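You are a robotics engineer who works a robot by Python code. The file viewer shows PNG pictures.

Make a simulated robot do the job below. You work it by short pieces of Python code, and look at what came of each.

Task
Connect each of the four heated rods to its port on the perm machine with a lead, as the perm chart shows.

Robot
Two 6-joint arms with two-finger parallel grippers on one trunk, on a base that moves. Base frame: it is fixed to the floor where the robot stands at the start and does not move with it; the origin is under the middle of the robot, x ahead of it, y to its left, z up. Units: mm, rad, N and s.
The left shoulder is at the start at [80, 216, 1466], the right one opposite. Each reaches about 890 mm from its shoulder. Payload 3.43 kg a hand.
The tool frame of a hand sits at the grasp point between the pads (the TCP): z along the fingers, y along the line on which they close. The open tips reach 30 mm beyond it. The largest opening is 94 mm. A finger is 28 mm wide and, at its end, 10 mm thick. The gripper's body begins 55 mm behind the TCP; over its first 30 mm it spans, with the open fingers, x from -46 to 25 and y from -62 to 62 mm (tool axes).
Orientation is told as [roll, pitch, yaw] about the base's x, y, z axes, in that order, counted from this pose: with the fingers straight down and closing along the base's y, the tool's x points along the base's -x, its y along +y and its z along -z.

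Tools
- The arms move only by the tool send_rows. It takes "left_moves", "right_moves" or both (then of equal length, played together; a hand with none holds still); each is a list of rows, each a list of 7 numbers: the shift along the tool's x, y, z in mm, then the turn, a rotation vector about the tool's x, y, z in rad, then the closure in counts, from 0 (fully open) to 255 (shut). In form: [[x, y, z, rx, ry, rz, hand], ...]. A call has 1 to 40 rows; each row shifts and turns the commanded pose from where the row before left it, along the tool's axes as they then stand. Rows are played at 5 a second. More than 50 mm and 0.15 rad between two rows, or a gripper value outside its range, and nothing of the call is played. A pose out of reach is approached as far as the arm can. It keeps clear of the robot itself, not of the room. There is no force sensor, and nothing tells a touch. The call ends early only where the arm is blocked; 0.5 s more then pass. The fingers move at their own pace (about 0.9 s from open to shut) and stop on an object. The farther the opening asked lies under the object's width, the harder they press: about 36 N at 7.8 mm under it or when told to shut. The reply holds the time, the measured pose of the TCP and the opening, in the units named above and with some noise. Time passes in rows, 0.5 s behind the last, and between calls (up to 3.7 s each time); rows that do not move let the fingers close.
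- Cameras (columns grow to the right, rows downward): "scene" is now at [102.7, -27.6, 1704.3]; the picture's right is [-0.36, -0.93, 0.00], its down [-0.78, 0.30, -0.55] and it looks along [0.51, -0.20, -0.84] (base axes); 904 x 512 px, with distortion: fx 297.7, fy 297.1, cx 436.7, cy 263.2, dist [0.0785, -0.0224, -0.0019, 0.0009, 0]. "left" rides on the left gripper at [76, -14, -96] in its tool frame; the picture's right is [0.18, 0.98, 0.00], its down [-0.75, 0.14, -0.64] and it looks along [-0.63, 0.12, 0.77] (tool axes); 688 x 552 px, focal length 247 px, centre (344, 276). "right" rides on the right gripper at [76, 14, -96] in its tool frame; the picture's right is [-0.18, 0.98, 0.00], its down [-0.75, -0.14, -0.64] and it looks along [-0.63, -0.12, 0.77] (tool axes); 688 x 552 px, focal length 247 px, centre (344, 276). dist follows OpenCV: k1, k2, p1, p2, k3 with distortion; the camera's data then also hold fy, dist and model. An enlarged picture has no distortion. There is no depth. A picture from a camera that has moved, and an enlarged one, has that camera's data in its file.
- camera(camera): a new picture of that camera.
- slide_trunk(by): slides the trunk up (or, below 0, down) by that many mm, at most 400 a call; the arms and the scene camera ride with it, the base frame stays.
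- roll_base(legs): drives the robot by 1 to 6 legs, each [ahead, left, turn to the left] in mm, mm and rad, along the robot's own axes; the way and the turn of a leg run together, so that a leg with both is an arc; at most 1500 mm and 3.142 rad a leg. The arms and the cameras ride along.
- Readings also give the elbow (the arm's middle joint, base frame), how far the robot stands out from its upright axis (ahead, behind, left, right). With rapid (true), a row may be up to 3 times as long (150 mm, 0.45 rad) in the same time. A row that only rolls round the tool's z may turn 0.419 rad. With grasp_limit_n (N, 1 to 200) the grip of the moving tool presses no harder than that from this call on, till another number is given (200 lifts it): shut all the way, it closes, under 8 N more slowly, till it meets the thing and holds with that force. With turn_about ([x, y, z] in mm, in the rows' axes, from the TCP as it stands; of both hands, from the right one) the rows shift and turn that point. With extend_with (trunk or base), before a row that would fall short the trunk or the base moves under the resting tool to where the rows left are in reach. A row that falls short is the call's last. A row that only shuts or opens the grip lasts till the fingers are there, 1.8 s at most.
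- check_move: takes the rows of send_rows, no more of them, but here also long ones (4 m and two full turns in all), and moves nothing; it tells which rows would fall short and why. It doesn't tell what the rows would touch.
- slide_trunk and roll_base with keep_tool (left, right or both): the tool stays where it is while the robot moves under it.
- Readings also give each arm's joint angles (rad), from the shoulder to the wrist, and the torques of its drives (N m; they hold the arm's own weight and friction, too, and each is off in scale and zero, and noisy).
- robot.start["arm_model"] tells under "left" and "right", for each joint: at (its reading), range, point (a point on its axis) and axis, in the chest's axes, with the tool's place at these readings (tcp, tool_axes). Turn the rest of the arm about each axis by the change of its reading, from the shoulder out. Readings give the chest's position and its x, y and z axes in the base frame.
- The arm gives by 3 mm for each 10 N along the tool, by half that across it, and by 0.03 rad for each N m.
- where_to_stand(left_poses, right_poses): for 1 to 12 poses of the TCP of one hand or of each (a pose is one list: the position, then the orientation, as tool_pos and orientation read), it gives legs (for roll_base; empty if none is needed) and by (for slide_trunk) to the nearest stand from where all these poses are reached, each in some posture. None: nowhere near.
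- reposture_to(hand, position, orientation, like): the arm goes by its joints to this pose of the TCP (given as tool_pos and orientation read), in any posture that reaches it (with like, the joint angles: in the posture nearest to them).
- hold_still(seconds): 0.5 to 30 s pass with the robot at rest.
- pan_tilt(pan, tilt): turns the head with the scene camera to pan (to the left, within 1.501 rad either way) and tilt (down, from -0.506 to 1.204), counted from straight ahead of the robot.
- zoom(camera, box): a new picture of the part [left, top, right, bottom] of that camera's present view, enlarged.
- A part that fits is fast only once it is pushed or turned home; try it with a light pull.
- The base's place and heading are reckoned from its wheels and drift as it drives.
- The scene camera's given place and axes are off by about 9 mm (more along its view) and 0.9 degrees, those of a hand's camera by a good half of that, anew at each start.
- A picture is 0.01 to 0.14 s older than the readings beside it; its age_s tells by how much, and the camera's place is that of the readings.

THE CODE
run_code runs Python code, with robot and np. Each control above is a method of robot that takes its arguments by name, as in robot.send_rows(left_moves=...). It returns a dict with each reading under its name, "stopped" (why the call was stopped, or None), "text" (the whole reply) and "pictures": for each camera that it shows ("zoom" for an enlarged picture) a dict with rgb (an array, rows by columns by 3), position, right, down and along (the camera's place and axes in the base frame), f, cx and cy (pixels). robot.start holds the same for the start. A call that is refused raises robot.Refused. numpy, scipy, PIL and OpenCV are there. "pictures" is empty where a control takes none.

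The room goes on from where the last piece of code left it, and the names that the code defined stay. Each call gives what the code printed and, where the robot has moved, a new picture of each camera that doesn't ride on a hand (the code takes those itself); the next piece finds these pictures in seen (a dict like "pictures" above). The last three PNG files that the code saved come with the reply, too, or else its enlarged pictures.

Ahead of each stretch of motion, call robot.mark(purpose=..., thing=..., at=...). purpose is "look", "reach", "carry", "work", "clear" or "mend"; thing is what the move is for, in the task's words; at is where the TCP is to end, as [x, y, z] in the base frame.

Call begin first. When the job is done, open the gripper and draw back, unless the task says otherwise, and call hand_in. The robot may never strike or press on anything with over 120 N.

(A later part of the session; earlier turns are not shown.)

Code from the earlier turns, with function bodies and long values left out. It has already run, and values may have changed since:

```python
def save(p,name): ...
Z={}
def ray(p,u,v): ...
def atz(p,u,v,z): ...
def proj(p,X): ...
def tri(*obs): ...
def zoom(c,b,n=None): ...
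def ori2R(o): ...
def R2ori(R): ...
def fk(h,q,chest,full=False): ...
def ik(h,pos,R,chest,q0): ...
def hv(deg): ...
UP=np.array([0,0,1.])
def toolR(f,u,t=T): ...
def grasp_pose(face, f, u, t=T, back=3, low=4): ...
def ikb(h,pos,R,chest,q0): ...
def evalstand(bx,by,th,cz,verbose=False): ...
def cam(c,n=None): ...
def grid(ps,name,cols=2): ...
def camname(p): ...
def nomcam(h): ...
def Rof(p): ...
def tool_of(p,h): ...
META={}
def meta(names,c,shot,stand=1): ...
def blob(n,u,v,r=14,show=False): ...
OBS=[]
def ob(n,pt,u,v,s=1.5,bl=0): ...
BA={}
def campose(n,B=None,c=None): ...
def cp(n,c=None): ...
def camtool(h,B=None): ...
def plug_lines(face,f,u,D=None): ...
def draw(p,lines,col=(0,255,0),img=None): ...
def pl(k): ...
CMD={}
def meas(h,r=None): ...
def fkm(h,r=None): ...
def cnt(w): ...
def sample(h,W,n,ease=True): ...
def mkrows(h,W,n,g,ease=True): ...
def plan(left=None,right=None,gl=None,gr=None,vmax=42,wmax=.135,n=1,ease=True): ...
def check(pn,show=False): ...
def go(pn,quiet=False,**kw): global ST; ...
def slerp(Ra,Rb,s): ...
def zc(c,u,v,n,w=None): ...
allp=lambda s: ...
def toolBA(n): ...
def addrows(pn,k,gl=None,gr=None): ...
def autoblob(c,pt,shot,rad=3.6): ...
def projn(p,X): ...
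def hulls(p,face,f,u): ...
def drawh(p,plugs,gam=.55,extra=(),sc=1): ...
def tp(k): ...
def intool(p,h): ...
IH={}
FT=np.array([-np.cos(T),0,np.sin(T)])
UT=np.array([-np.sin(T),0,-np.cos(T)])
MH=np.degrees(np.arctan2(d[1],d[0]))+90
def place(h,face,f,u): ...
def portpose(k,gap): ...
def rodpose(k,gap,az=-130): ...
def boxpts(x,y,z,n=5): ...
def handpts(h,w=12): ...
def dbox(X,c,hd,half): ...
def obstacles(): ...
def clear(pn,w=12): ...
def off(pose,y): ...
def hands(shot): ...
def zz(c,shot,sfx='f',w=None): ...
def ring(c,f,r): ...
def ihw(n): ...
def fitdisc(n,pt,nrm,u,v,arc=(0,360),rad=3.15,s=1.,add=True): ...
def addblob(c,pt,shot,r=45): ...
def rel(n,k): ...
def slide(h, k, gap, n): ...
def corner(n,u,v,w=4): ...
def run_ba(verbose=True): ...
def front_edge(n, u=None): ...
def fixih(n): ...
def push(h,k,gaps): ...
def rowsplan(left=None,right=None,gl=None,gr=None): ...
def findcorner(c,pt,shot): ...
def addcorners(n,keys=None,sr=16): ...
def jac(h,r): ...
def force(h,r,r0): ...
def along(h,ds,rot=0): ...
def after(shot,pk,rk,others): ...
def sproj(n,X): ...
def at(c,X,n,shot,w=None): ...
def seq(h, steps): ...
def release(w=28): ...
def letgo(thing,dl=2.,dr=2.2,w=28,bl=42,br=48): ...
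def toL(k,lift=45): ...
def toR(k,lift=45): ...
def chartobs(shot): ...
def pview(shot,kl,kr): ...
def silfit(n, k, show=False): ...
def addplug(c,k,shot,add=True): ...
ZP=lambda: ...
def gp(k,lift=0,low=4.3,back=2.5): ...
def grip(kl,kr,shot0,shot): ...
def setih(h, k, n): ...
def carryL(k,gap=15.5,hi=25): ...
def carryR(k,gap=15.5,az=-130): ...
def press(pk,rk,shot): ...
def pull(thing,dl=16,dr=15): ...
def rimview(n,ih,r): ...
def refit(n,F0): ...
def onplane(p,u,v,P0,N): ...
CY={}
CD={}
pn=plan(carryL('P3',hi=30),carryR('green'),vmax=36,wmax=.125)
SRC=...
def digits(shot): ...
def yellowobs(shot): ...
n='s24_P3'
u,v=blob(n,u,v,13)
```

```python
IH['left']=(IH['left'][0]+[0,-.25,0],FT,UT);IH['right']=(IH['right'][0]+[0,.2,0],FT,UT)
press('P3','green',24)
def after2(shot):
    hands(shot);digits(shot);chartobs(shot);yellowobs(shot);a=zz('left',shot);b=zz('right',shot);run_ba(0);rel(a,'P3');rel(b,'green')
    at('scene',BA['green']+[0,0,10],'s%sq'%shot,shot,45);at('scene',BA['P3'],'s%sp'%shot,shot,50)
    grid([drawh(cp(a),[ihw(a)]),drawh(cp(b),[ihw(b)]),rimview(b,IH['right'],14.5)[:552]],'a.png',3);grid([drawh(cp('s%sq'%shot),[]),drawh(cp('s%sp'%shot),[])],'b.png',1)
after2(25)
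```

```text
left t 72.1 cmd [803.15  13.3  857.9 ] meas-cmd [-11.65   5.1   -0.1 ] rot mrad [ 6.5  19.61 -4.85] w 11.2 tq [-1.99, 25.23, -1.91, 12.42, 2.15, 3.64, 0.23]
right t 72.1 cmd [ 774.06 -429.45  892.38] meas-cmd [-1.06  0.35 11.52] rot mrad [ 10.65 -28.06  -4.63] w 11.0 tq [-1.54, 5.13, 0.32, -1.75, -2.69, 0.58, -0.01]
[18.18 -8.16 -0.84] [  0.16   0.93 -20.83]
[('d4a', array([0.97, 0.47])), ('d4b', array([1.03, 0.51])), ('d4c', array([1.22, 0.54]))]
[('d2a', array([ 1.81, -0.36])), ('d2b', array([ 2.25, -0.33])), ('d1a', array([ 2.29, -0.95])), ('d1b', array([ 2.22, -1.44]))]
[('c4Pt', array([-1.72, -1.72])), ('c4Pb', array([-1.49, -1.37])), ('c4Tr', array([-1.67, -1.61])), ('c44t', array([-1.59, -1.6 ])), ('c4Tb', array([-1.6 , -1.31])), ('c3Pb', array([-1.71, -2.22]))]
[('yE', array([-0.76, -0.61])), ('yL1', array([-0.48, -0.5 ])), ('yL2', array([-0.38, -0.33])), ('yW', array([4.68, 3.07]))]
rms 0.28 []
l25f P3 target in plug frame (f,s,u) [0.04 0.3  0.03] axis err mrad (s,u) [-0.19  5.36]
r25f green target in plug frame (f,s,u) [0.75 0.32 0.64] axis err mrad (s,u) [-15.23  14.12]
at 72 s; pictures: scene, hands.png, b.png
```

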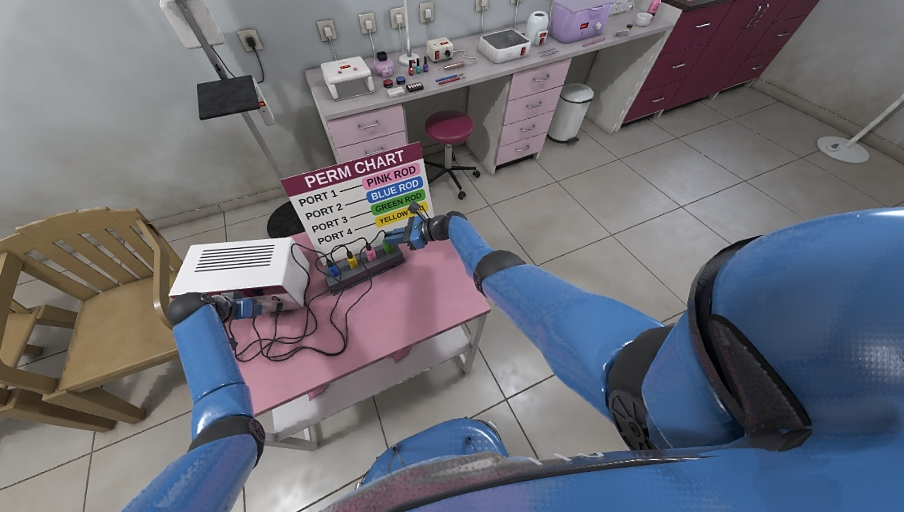

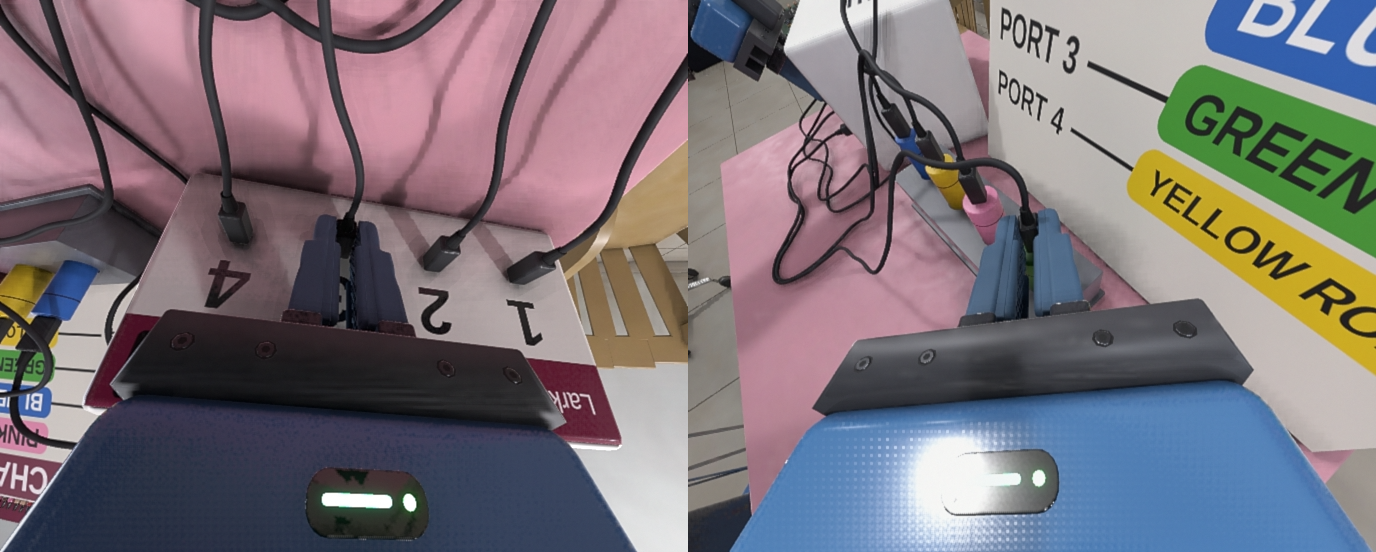

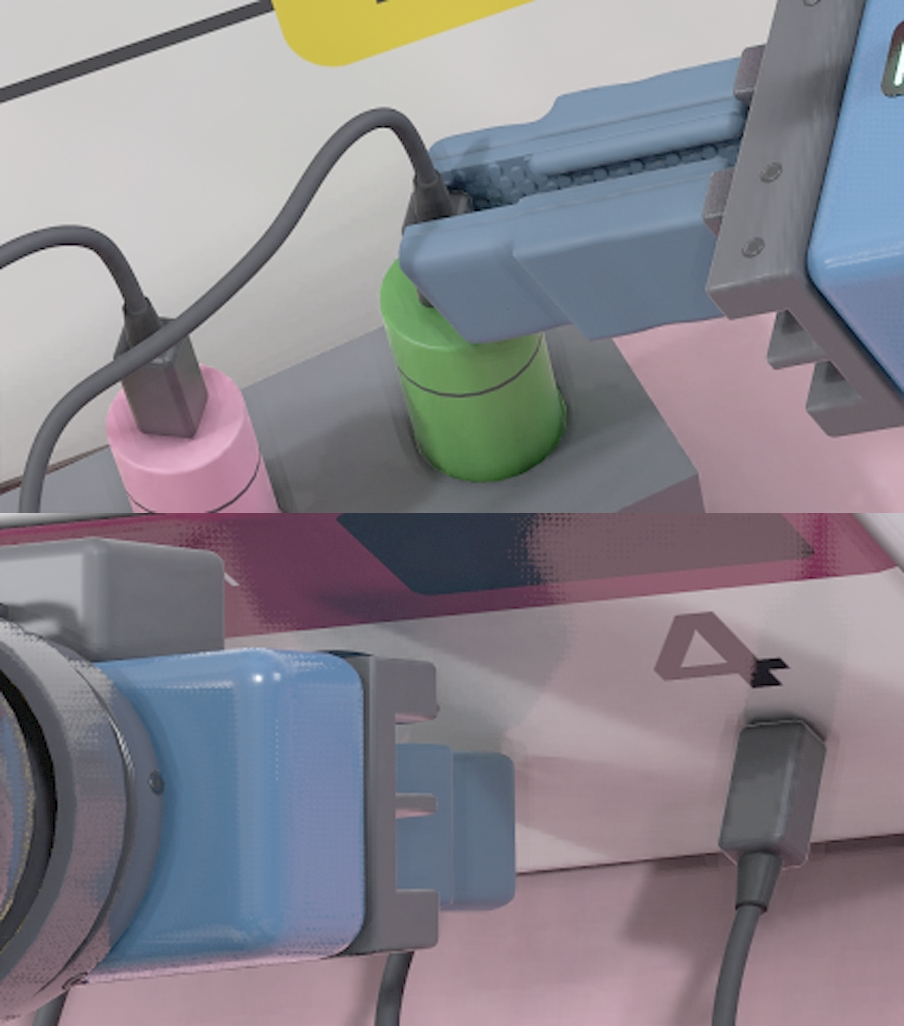

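```python
pull('the fourth lead',dl=16,dr=15.7)
after2(26)
grid([rimview('r20f',refit('r18f',[-13.68,0,39.02]),13),rimview('r25f',IH['right'],14.5),rimview('r26f',IH['right'],14.5)],'c.png',3)
```

```text
left t 74.0 cmd [789.17  20.25 858.29] meas-cmd [ 1.93 -1.45 -0.99] rot mrad [-9.3  -8.28 -6.74] w 11.2 tq [5.37, 14.72, -2.02, 7.82, -0.85, -0.51, 0.16]
right t 74.0 cmd [ 773.8  -429.75  907.69] meas-cmd [-0.5   0.85 -3.29] rot mrad [ 3.06  0.51 -5.48] w 11.0 tq [-0.85, 18.88, 0.13, 6.46, 1.0, -0.41, 0.13]
[('d4a', array([-0.79,  3.52])), ('d4b', array([-0.9 ,  3.72])), ('d4c', array([-1.56,  3.24]))]
[('d2a', array([-5.08,  2.33])), ('d2b', array([-5.54,  2.11])), ('d1a', array([-6.28,  1.72])), ('d1b', array([-6.63,  1.47]))]
[('c4Pt', array([-0.93,  5.53])), ('c4Pb', array([-0.45,  5.12])), ('c4Tr', array([-1.77,  5.54])), ('c44t', array([-2.09,  5.35])), ('c4Tb', array([-1.4 ,  4.79])), ('c3Pb', array([-0.62,  6.57]))]
[('yE', array([-2.81,  3.41])), ('yL1', array([-2.98,  3.32])), ('yL2', array([-3.29,  3.28])), ('yW', array([-1.11,  4.22]))]
rms 0.3 [('r24y', 'yW', array([3. , 1.7]))]
l26f P3 target in plug frame (f,s,u) [-0.11  0.27  0.18] axis err mrad (s,u) [  2.03 -12.02]
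r26f green target in plug frame (f,s,u) [0.96 0.76 0.49] axis err mrad (s,u) [2.85 1.66]
r18f front edge 360.5 359.1 shift 0.14 (np.float64(360.53356371318716), np.float64(360.4468053729353))
at 74 s; pictures: scene, hands.png, b.png, c.png
```

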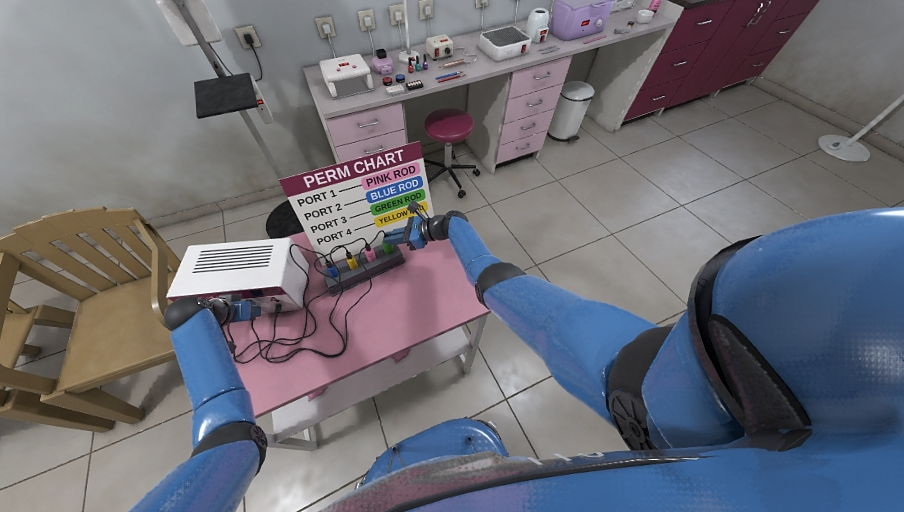

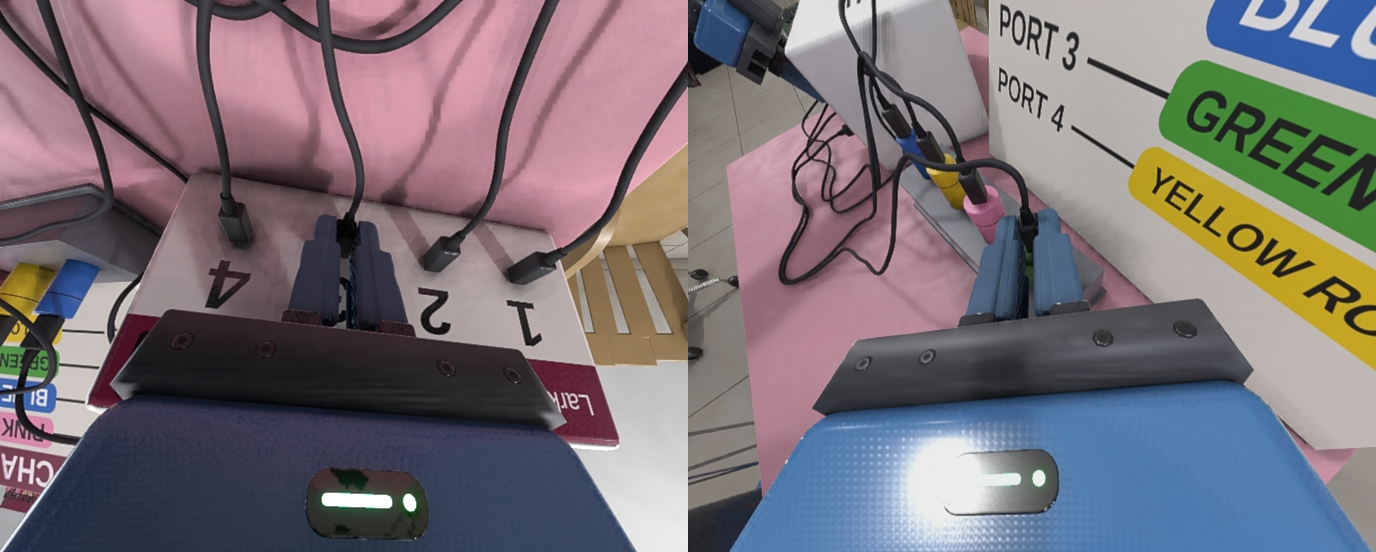

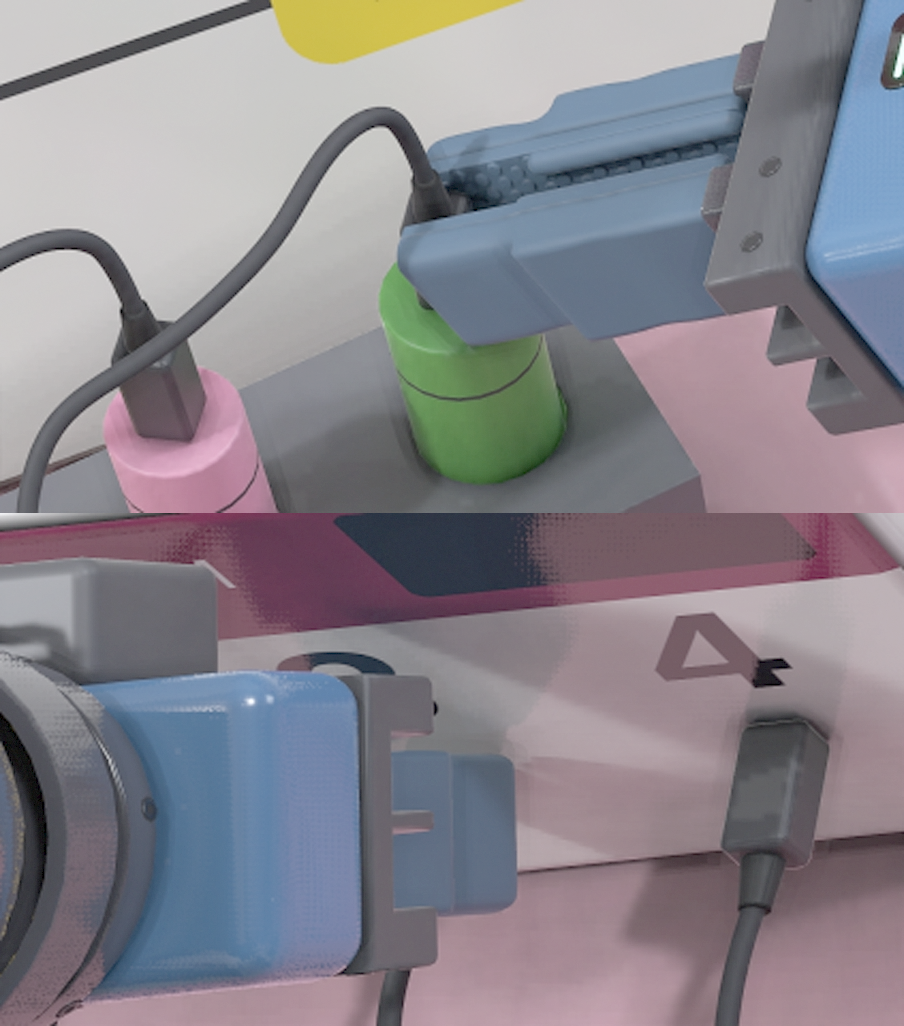

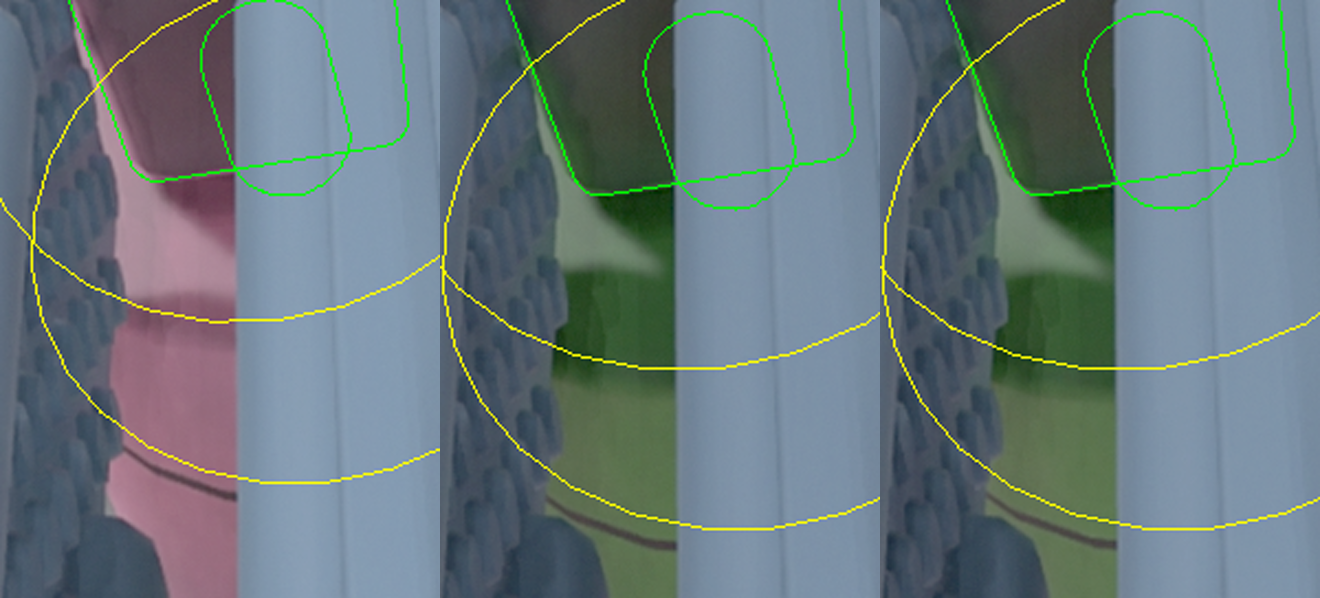

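```python
W=seq('right',[(-1.3,0),(-2.6,0)])
robot.mark(purpose='work',thing='light pull on the plug in the green rod',at=[float(x) for x in W[-1][0]])
go(rowsplan(None,W))
OBS[:]=[o for o in OBS if o[1]!='yW'];CY.pop('yW')
after2(27)
grid([rimview('r25f',IH['right'],14.5),rimview('r26f',IH['right'],14.5),rimview('r27f',IH['right'],14.5)],'c.png',3)
```

```text
right t 74.6 cmd [ 773.8  -429.75  910.29] meas-cmd [-0.1  -0.15 -3.29] rot mrad [ 1.53  1.81 -2.48] w 11.0 tq [-0.09, 18.46, 0.43, 6.68, 1.09, -0.31, 0.12]
[('d4a', array([-0.78,  3.48])), ('d4b', array([-1.01,  3.58])), ('d4c', array([-1.36,  3.3 ]))]
[('d2a', array([-3.91,  2.59])), ('d2b', array([-4.26,  2.37])), ('d1a', array([-4.73,  2.14])), ('d1b', array([-5.08,  1.88]))]
[('c4Pt', array([-0.68, 12.21])), ('c4Pb', array([-0.54, 10.74])), ('c4Tr', array([-2.73, 11.88])), ('c44t', array([-3.17, 11.93])), ('c4Tb', array([-2.  , 10.44])), ('c3Pb', array([-0.75, 14.16]))]
[('yE', array([-5.63,  7.22])), ('yL1', array([-6.31,  6.97])), ('yL2', array([-6.93,  6.73]))]
rms 0.23 []
l27f P3 target in plug frame (f,s,u) [-0.21  0.27  0.26] axis err mrad (s,u) [  2.09 -12.16]
r27f green target in plug frame (f,s,u) [4.13 0.58 0.69] axis err mrad (s,u) [0.76 0.49]
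at 75 s; pictures: scene, hands.png, b.png, c.png
```

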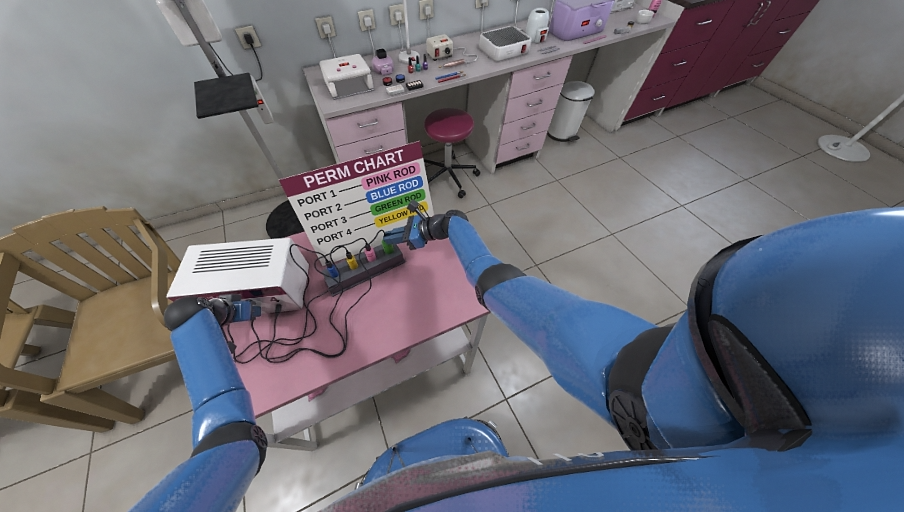

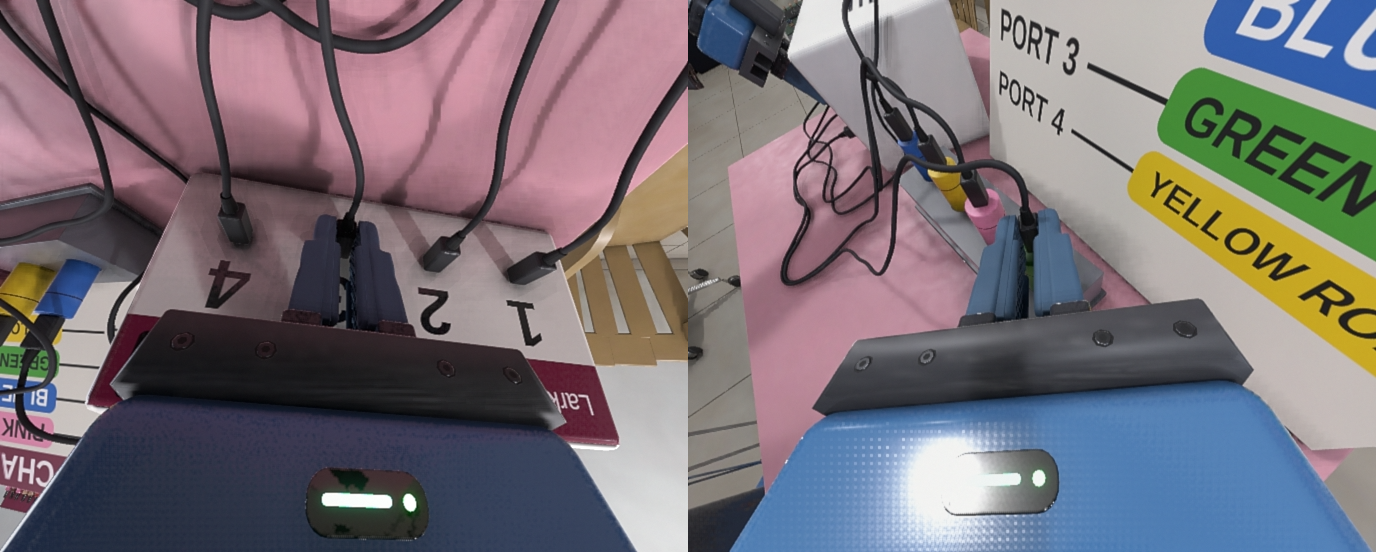

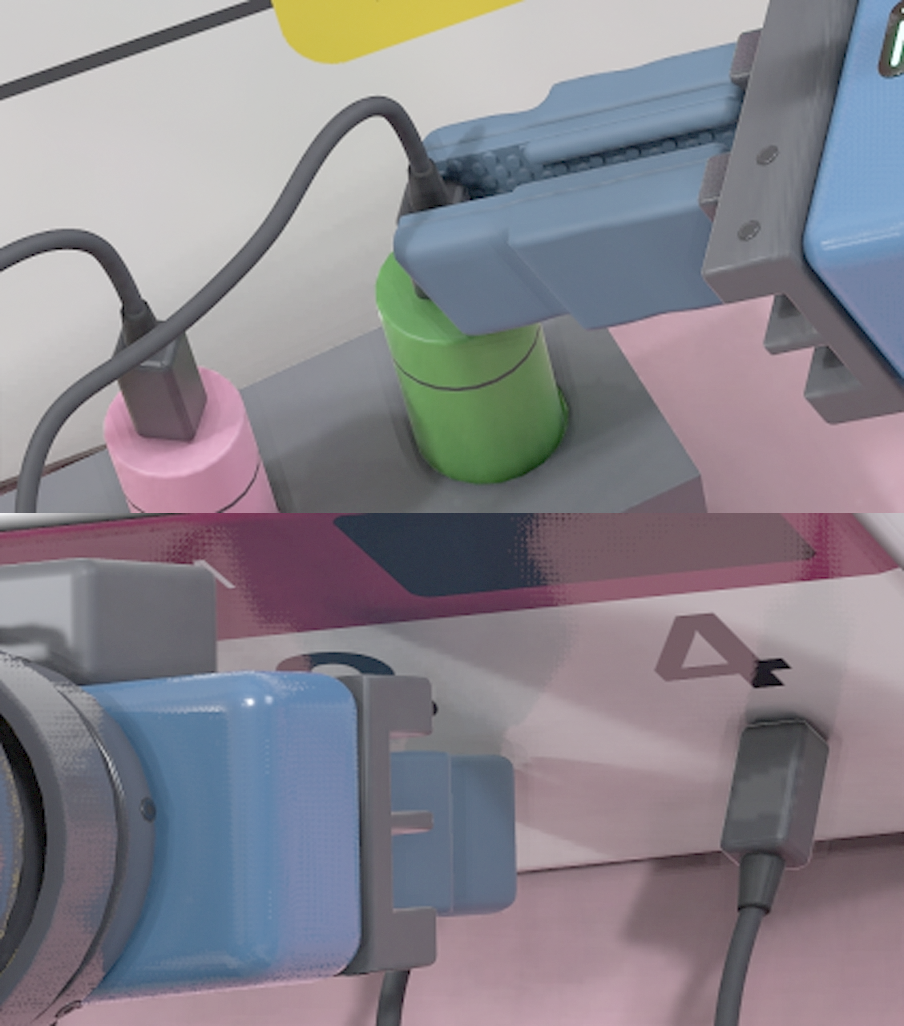

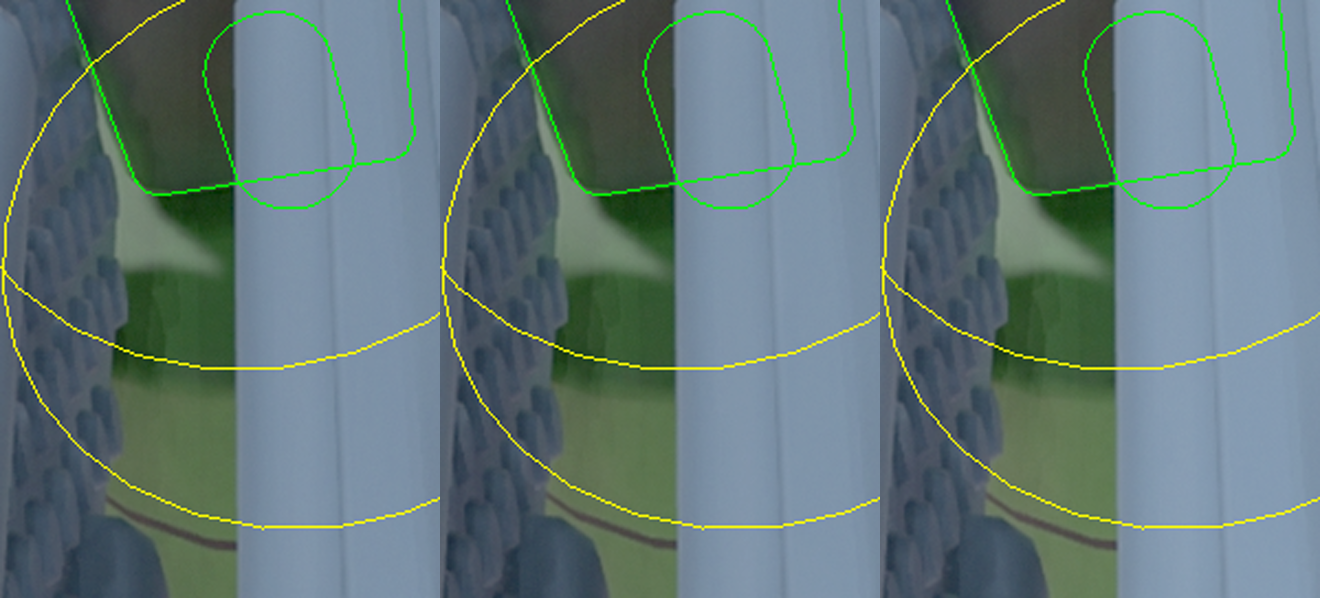

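```python
WL=seq('left',[(2.8,0)]*2);WR=seq('right',[(3.3,0)]*2)
p,R=WL[-1];a=p-45*R[:,2];e=np.array([720,170,990.])
WL+=[(p-d*R[:,2],R) for d in(7,22,45)]+[(a+s*(e-a)+[0,0,22*np.sin(np.pi*s)],R) for s in(.12,.29,.48,.67,.84,.95,1)]
p,R=WR[-1];a=p-50*R[:,2];e=np.array([640,-560,990.])
WR+=[(p-d*R[:,2],R) for d in(7,24,50)]+[(a+s*(e-a),R) for s in(.17,.36,.55,.73,.87,.96,1)]
g=[255]+[cnt(28)]*5+[140,90,45,0,0,0]
pn=rowsplan(WL,WR,gl=g,gr=g);check(pn);clear(pn,28);print(np.linalg.norm(np.array(pn['left'][0])[:,:3],axis=1),np.linalg.norm(np.array(pn['right'][0])[:,:3],axis=1))
robot.mark(purpose='clear',thing='plugs in port 3 and the green rod',at=[720,170,990])
go(pn)
hands(28);Z['s_28']=cam('scene');META['s_28']=('scene','s28',1)
zoom('scene',[165,270,315,335],'s28m');zoom('scene',[315,225,415,295],'s28r');META['s28m']=META['s28r']=META['s_28']
grid([Z['s28m'],Z['s28r']],'b.png',1);save(zoom('scene',[160,135,480,400]),'all.png')
```

```text
left 12 rows, margin 0.27 max dq 0.1 min z 858.3
right 12 rows, margin 0.41 max dq 0.12 min z 907.0
every row is in reach
left {('fing', 'mach'): (3, 2), ('body', 'mach'): (9, 1), ('upper', 'mach'): (31, 1)}
right {('fing', 'rods'): (6, 2)}
[ 2.8   0.    7.   15.   23.   26.41 35.87 36.33 32.33 26.92 17.04  7.72] [ 3.3   0.    7.   17.   26.   26.29 29.38 29.38 27.83 21.65 13.92  6.18]
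left t 78.6 cmd [720. 170. 990.] meas-cmd [ 1.8 -0.3 -0.4] rot mrad [ 0.07  0.47 -1.6 ] w 93.9 tq [2.45, 15.38, -1.93, 7.62, 0.33, 0.22, 0.08]
right t 78.6 cmd [ 640. -560.  990.] meas-cmd [-1.4  0.1 -2.6] rot mrad [-0.26  2.78 -3.39] w 93.8 tq [-0.96, 15.58, 0.24, 6.34, 0.93, 0.15, 0.04]
at 79 s; pictures: scene, hands.png, b.png, all.png
```

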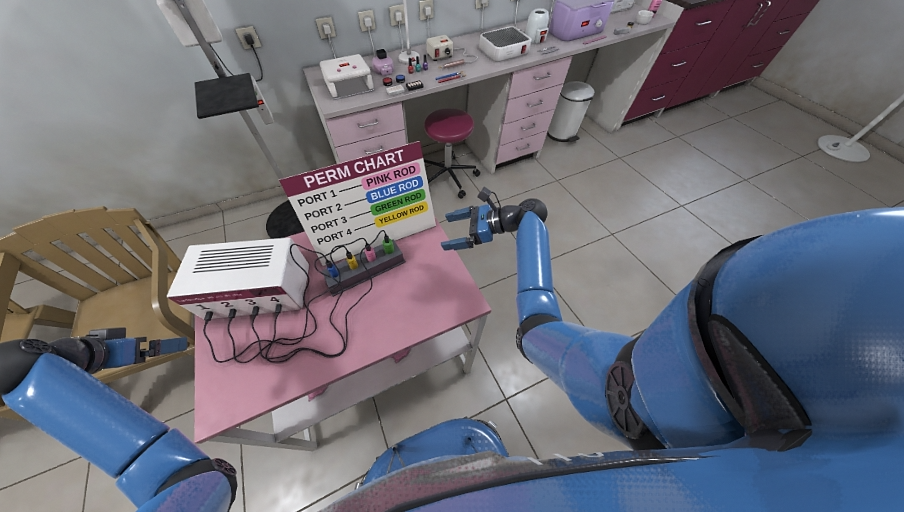

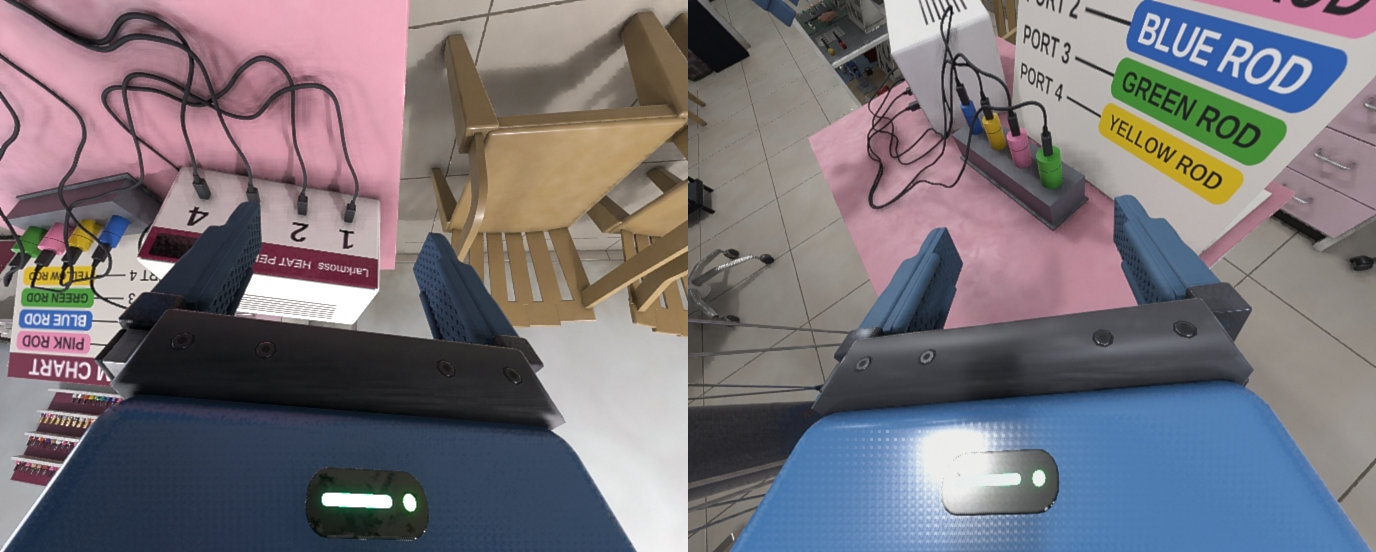

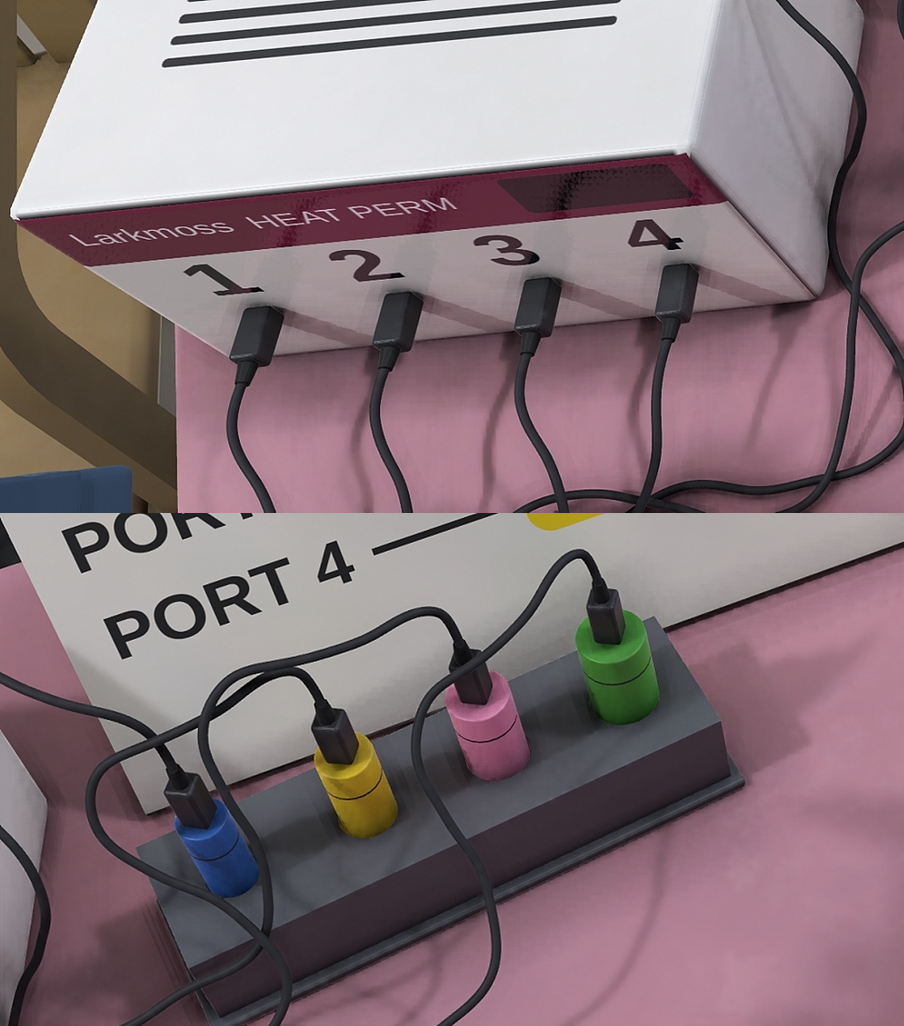

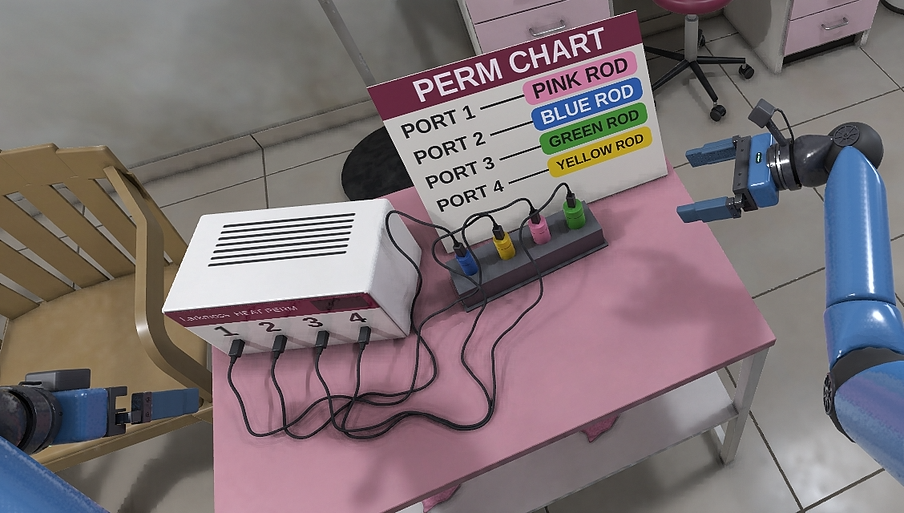

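```python
at('scene',(BA['P2']+BA['P3'])/2,'s28p',28,105);at('scene',(BA['yellow']+BA['pink'])/2+[0,0,10],'s28q',28,90)
grid([drawh(cp('s28p'),[(BA[k],hv(MH),UP) for k in('P1','P2','P3','P4')]),drawh(cp('s28q'),[(BA[k],-UP,hv(-130)) for k in('blue','yellow','pink','green')])],'a.png',1)
save(zoom('scene',[195,225,405,375]),'b.png')
grid([zoom('right',[255,70,385,190]),zoom('left',[90,20,375,240])],'c.png')
```

```text
at 79 s; pictures: a.png, b.png, c.png
```

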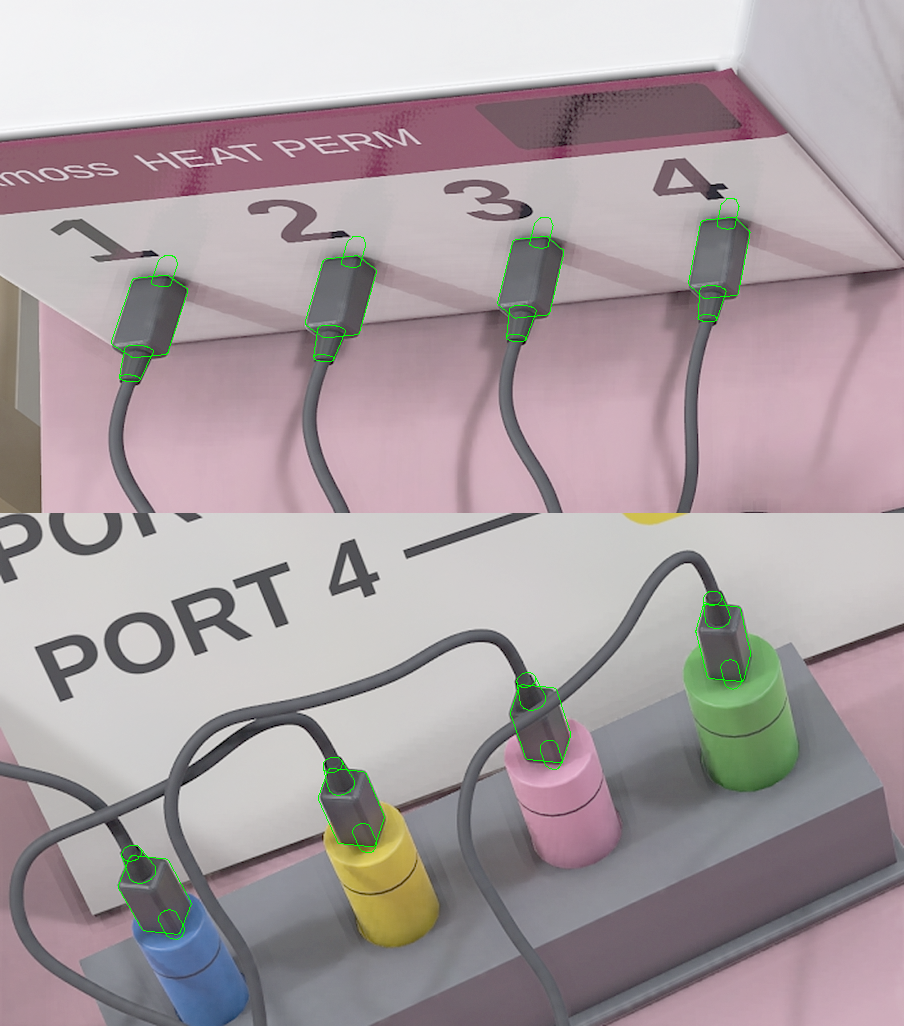

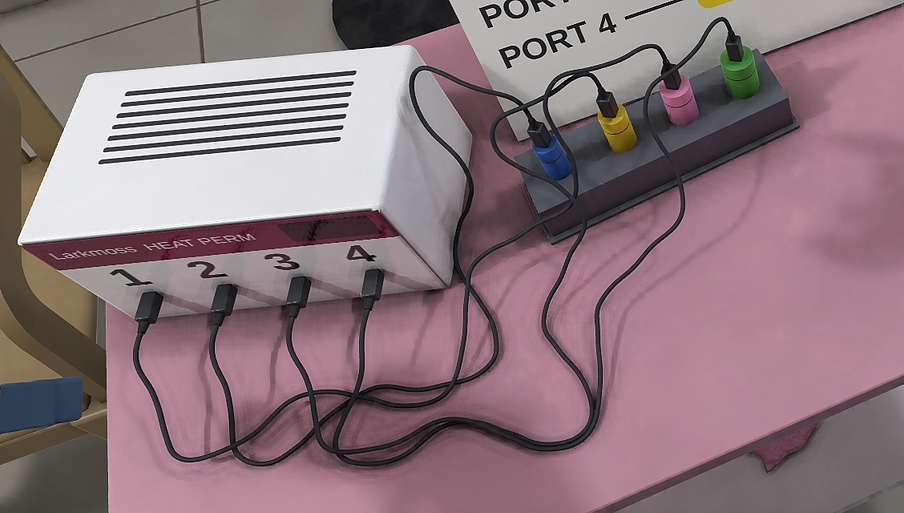

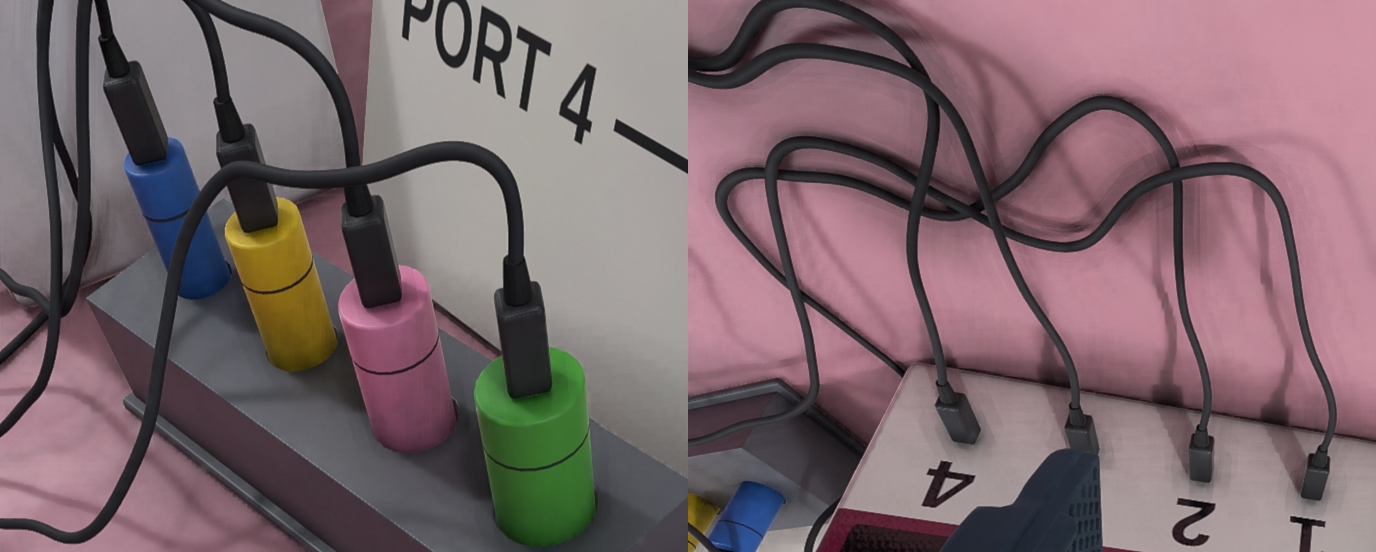

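Request:
hand_in()

```text
Handed in.
```

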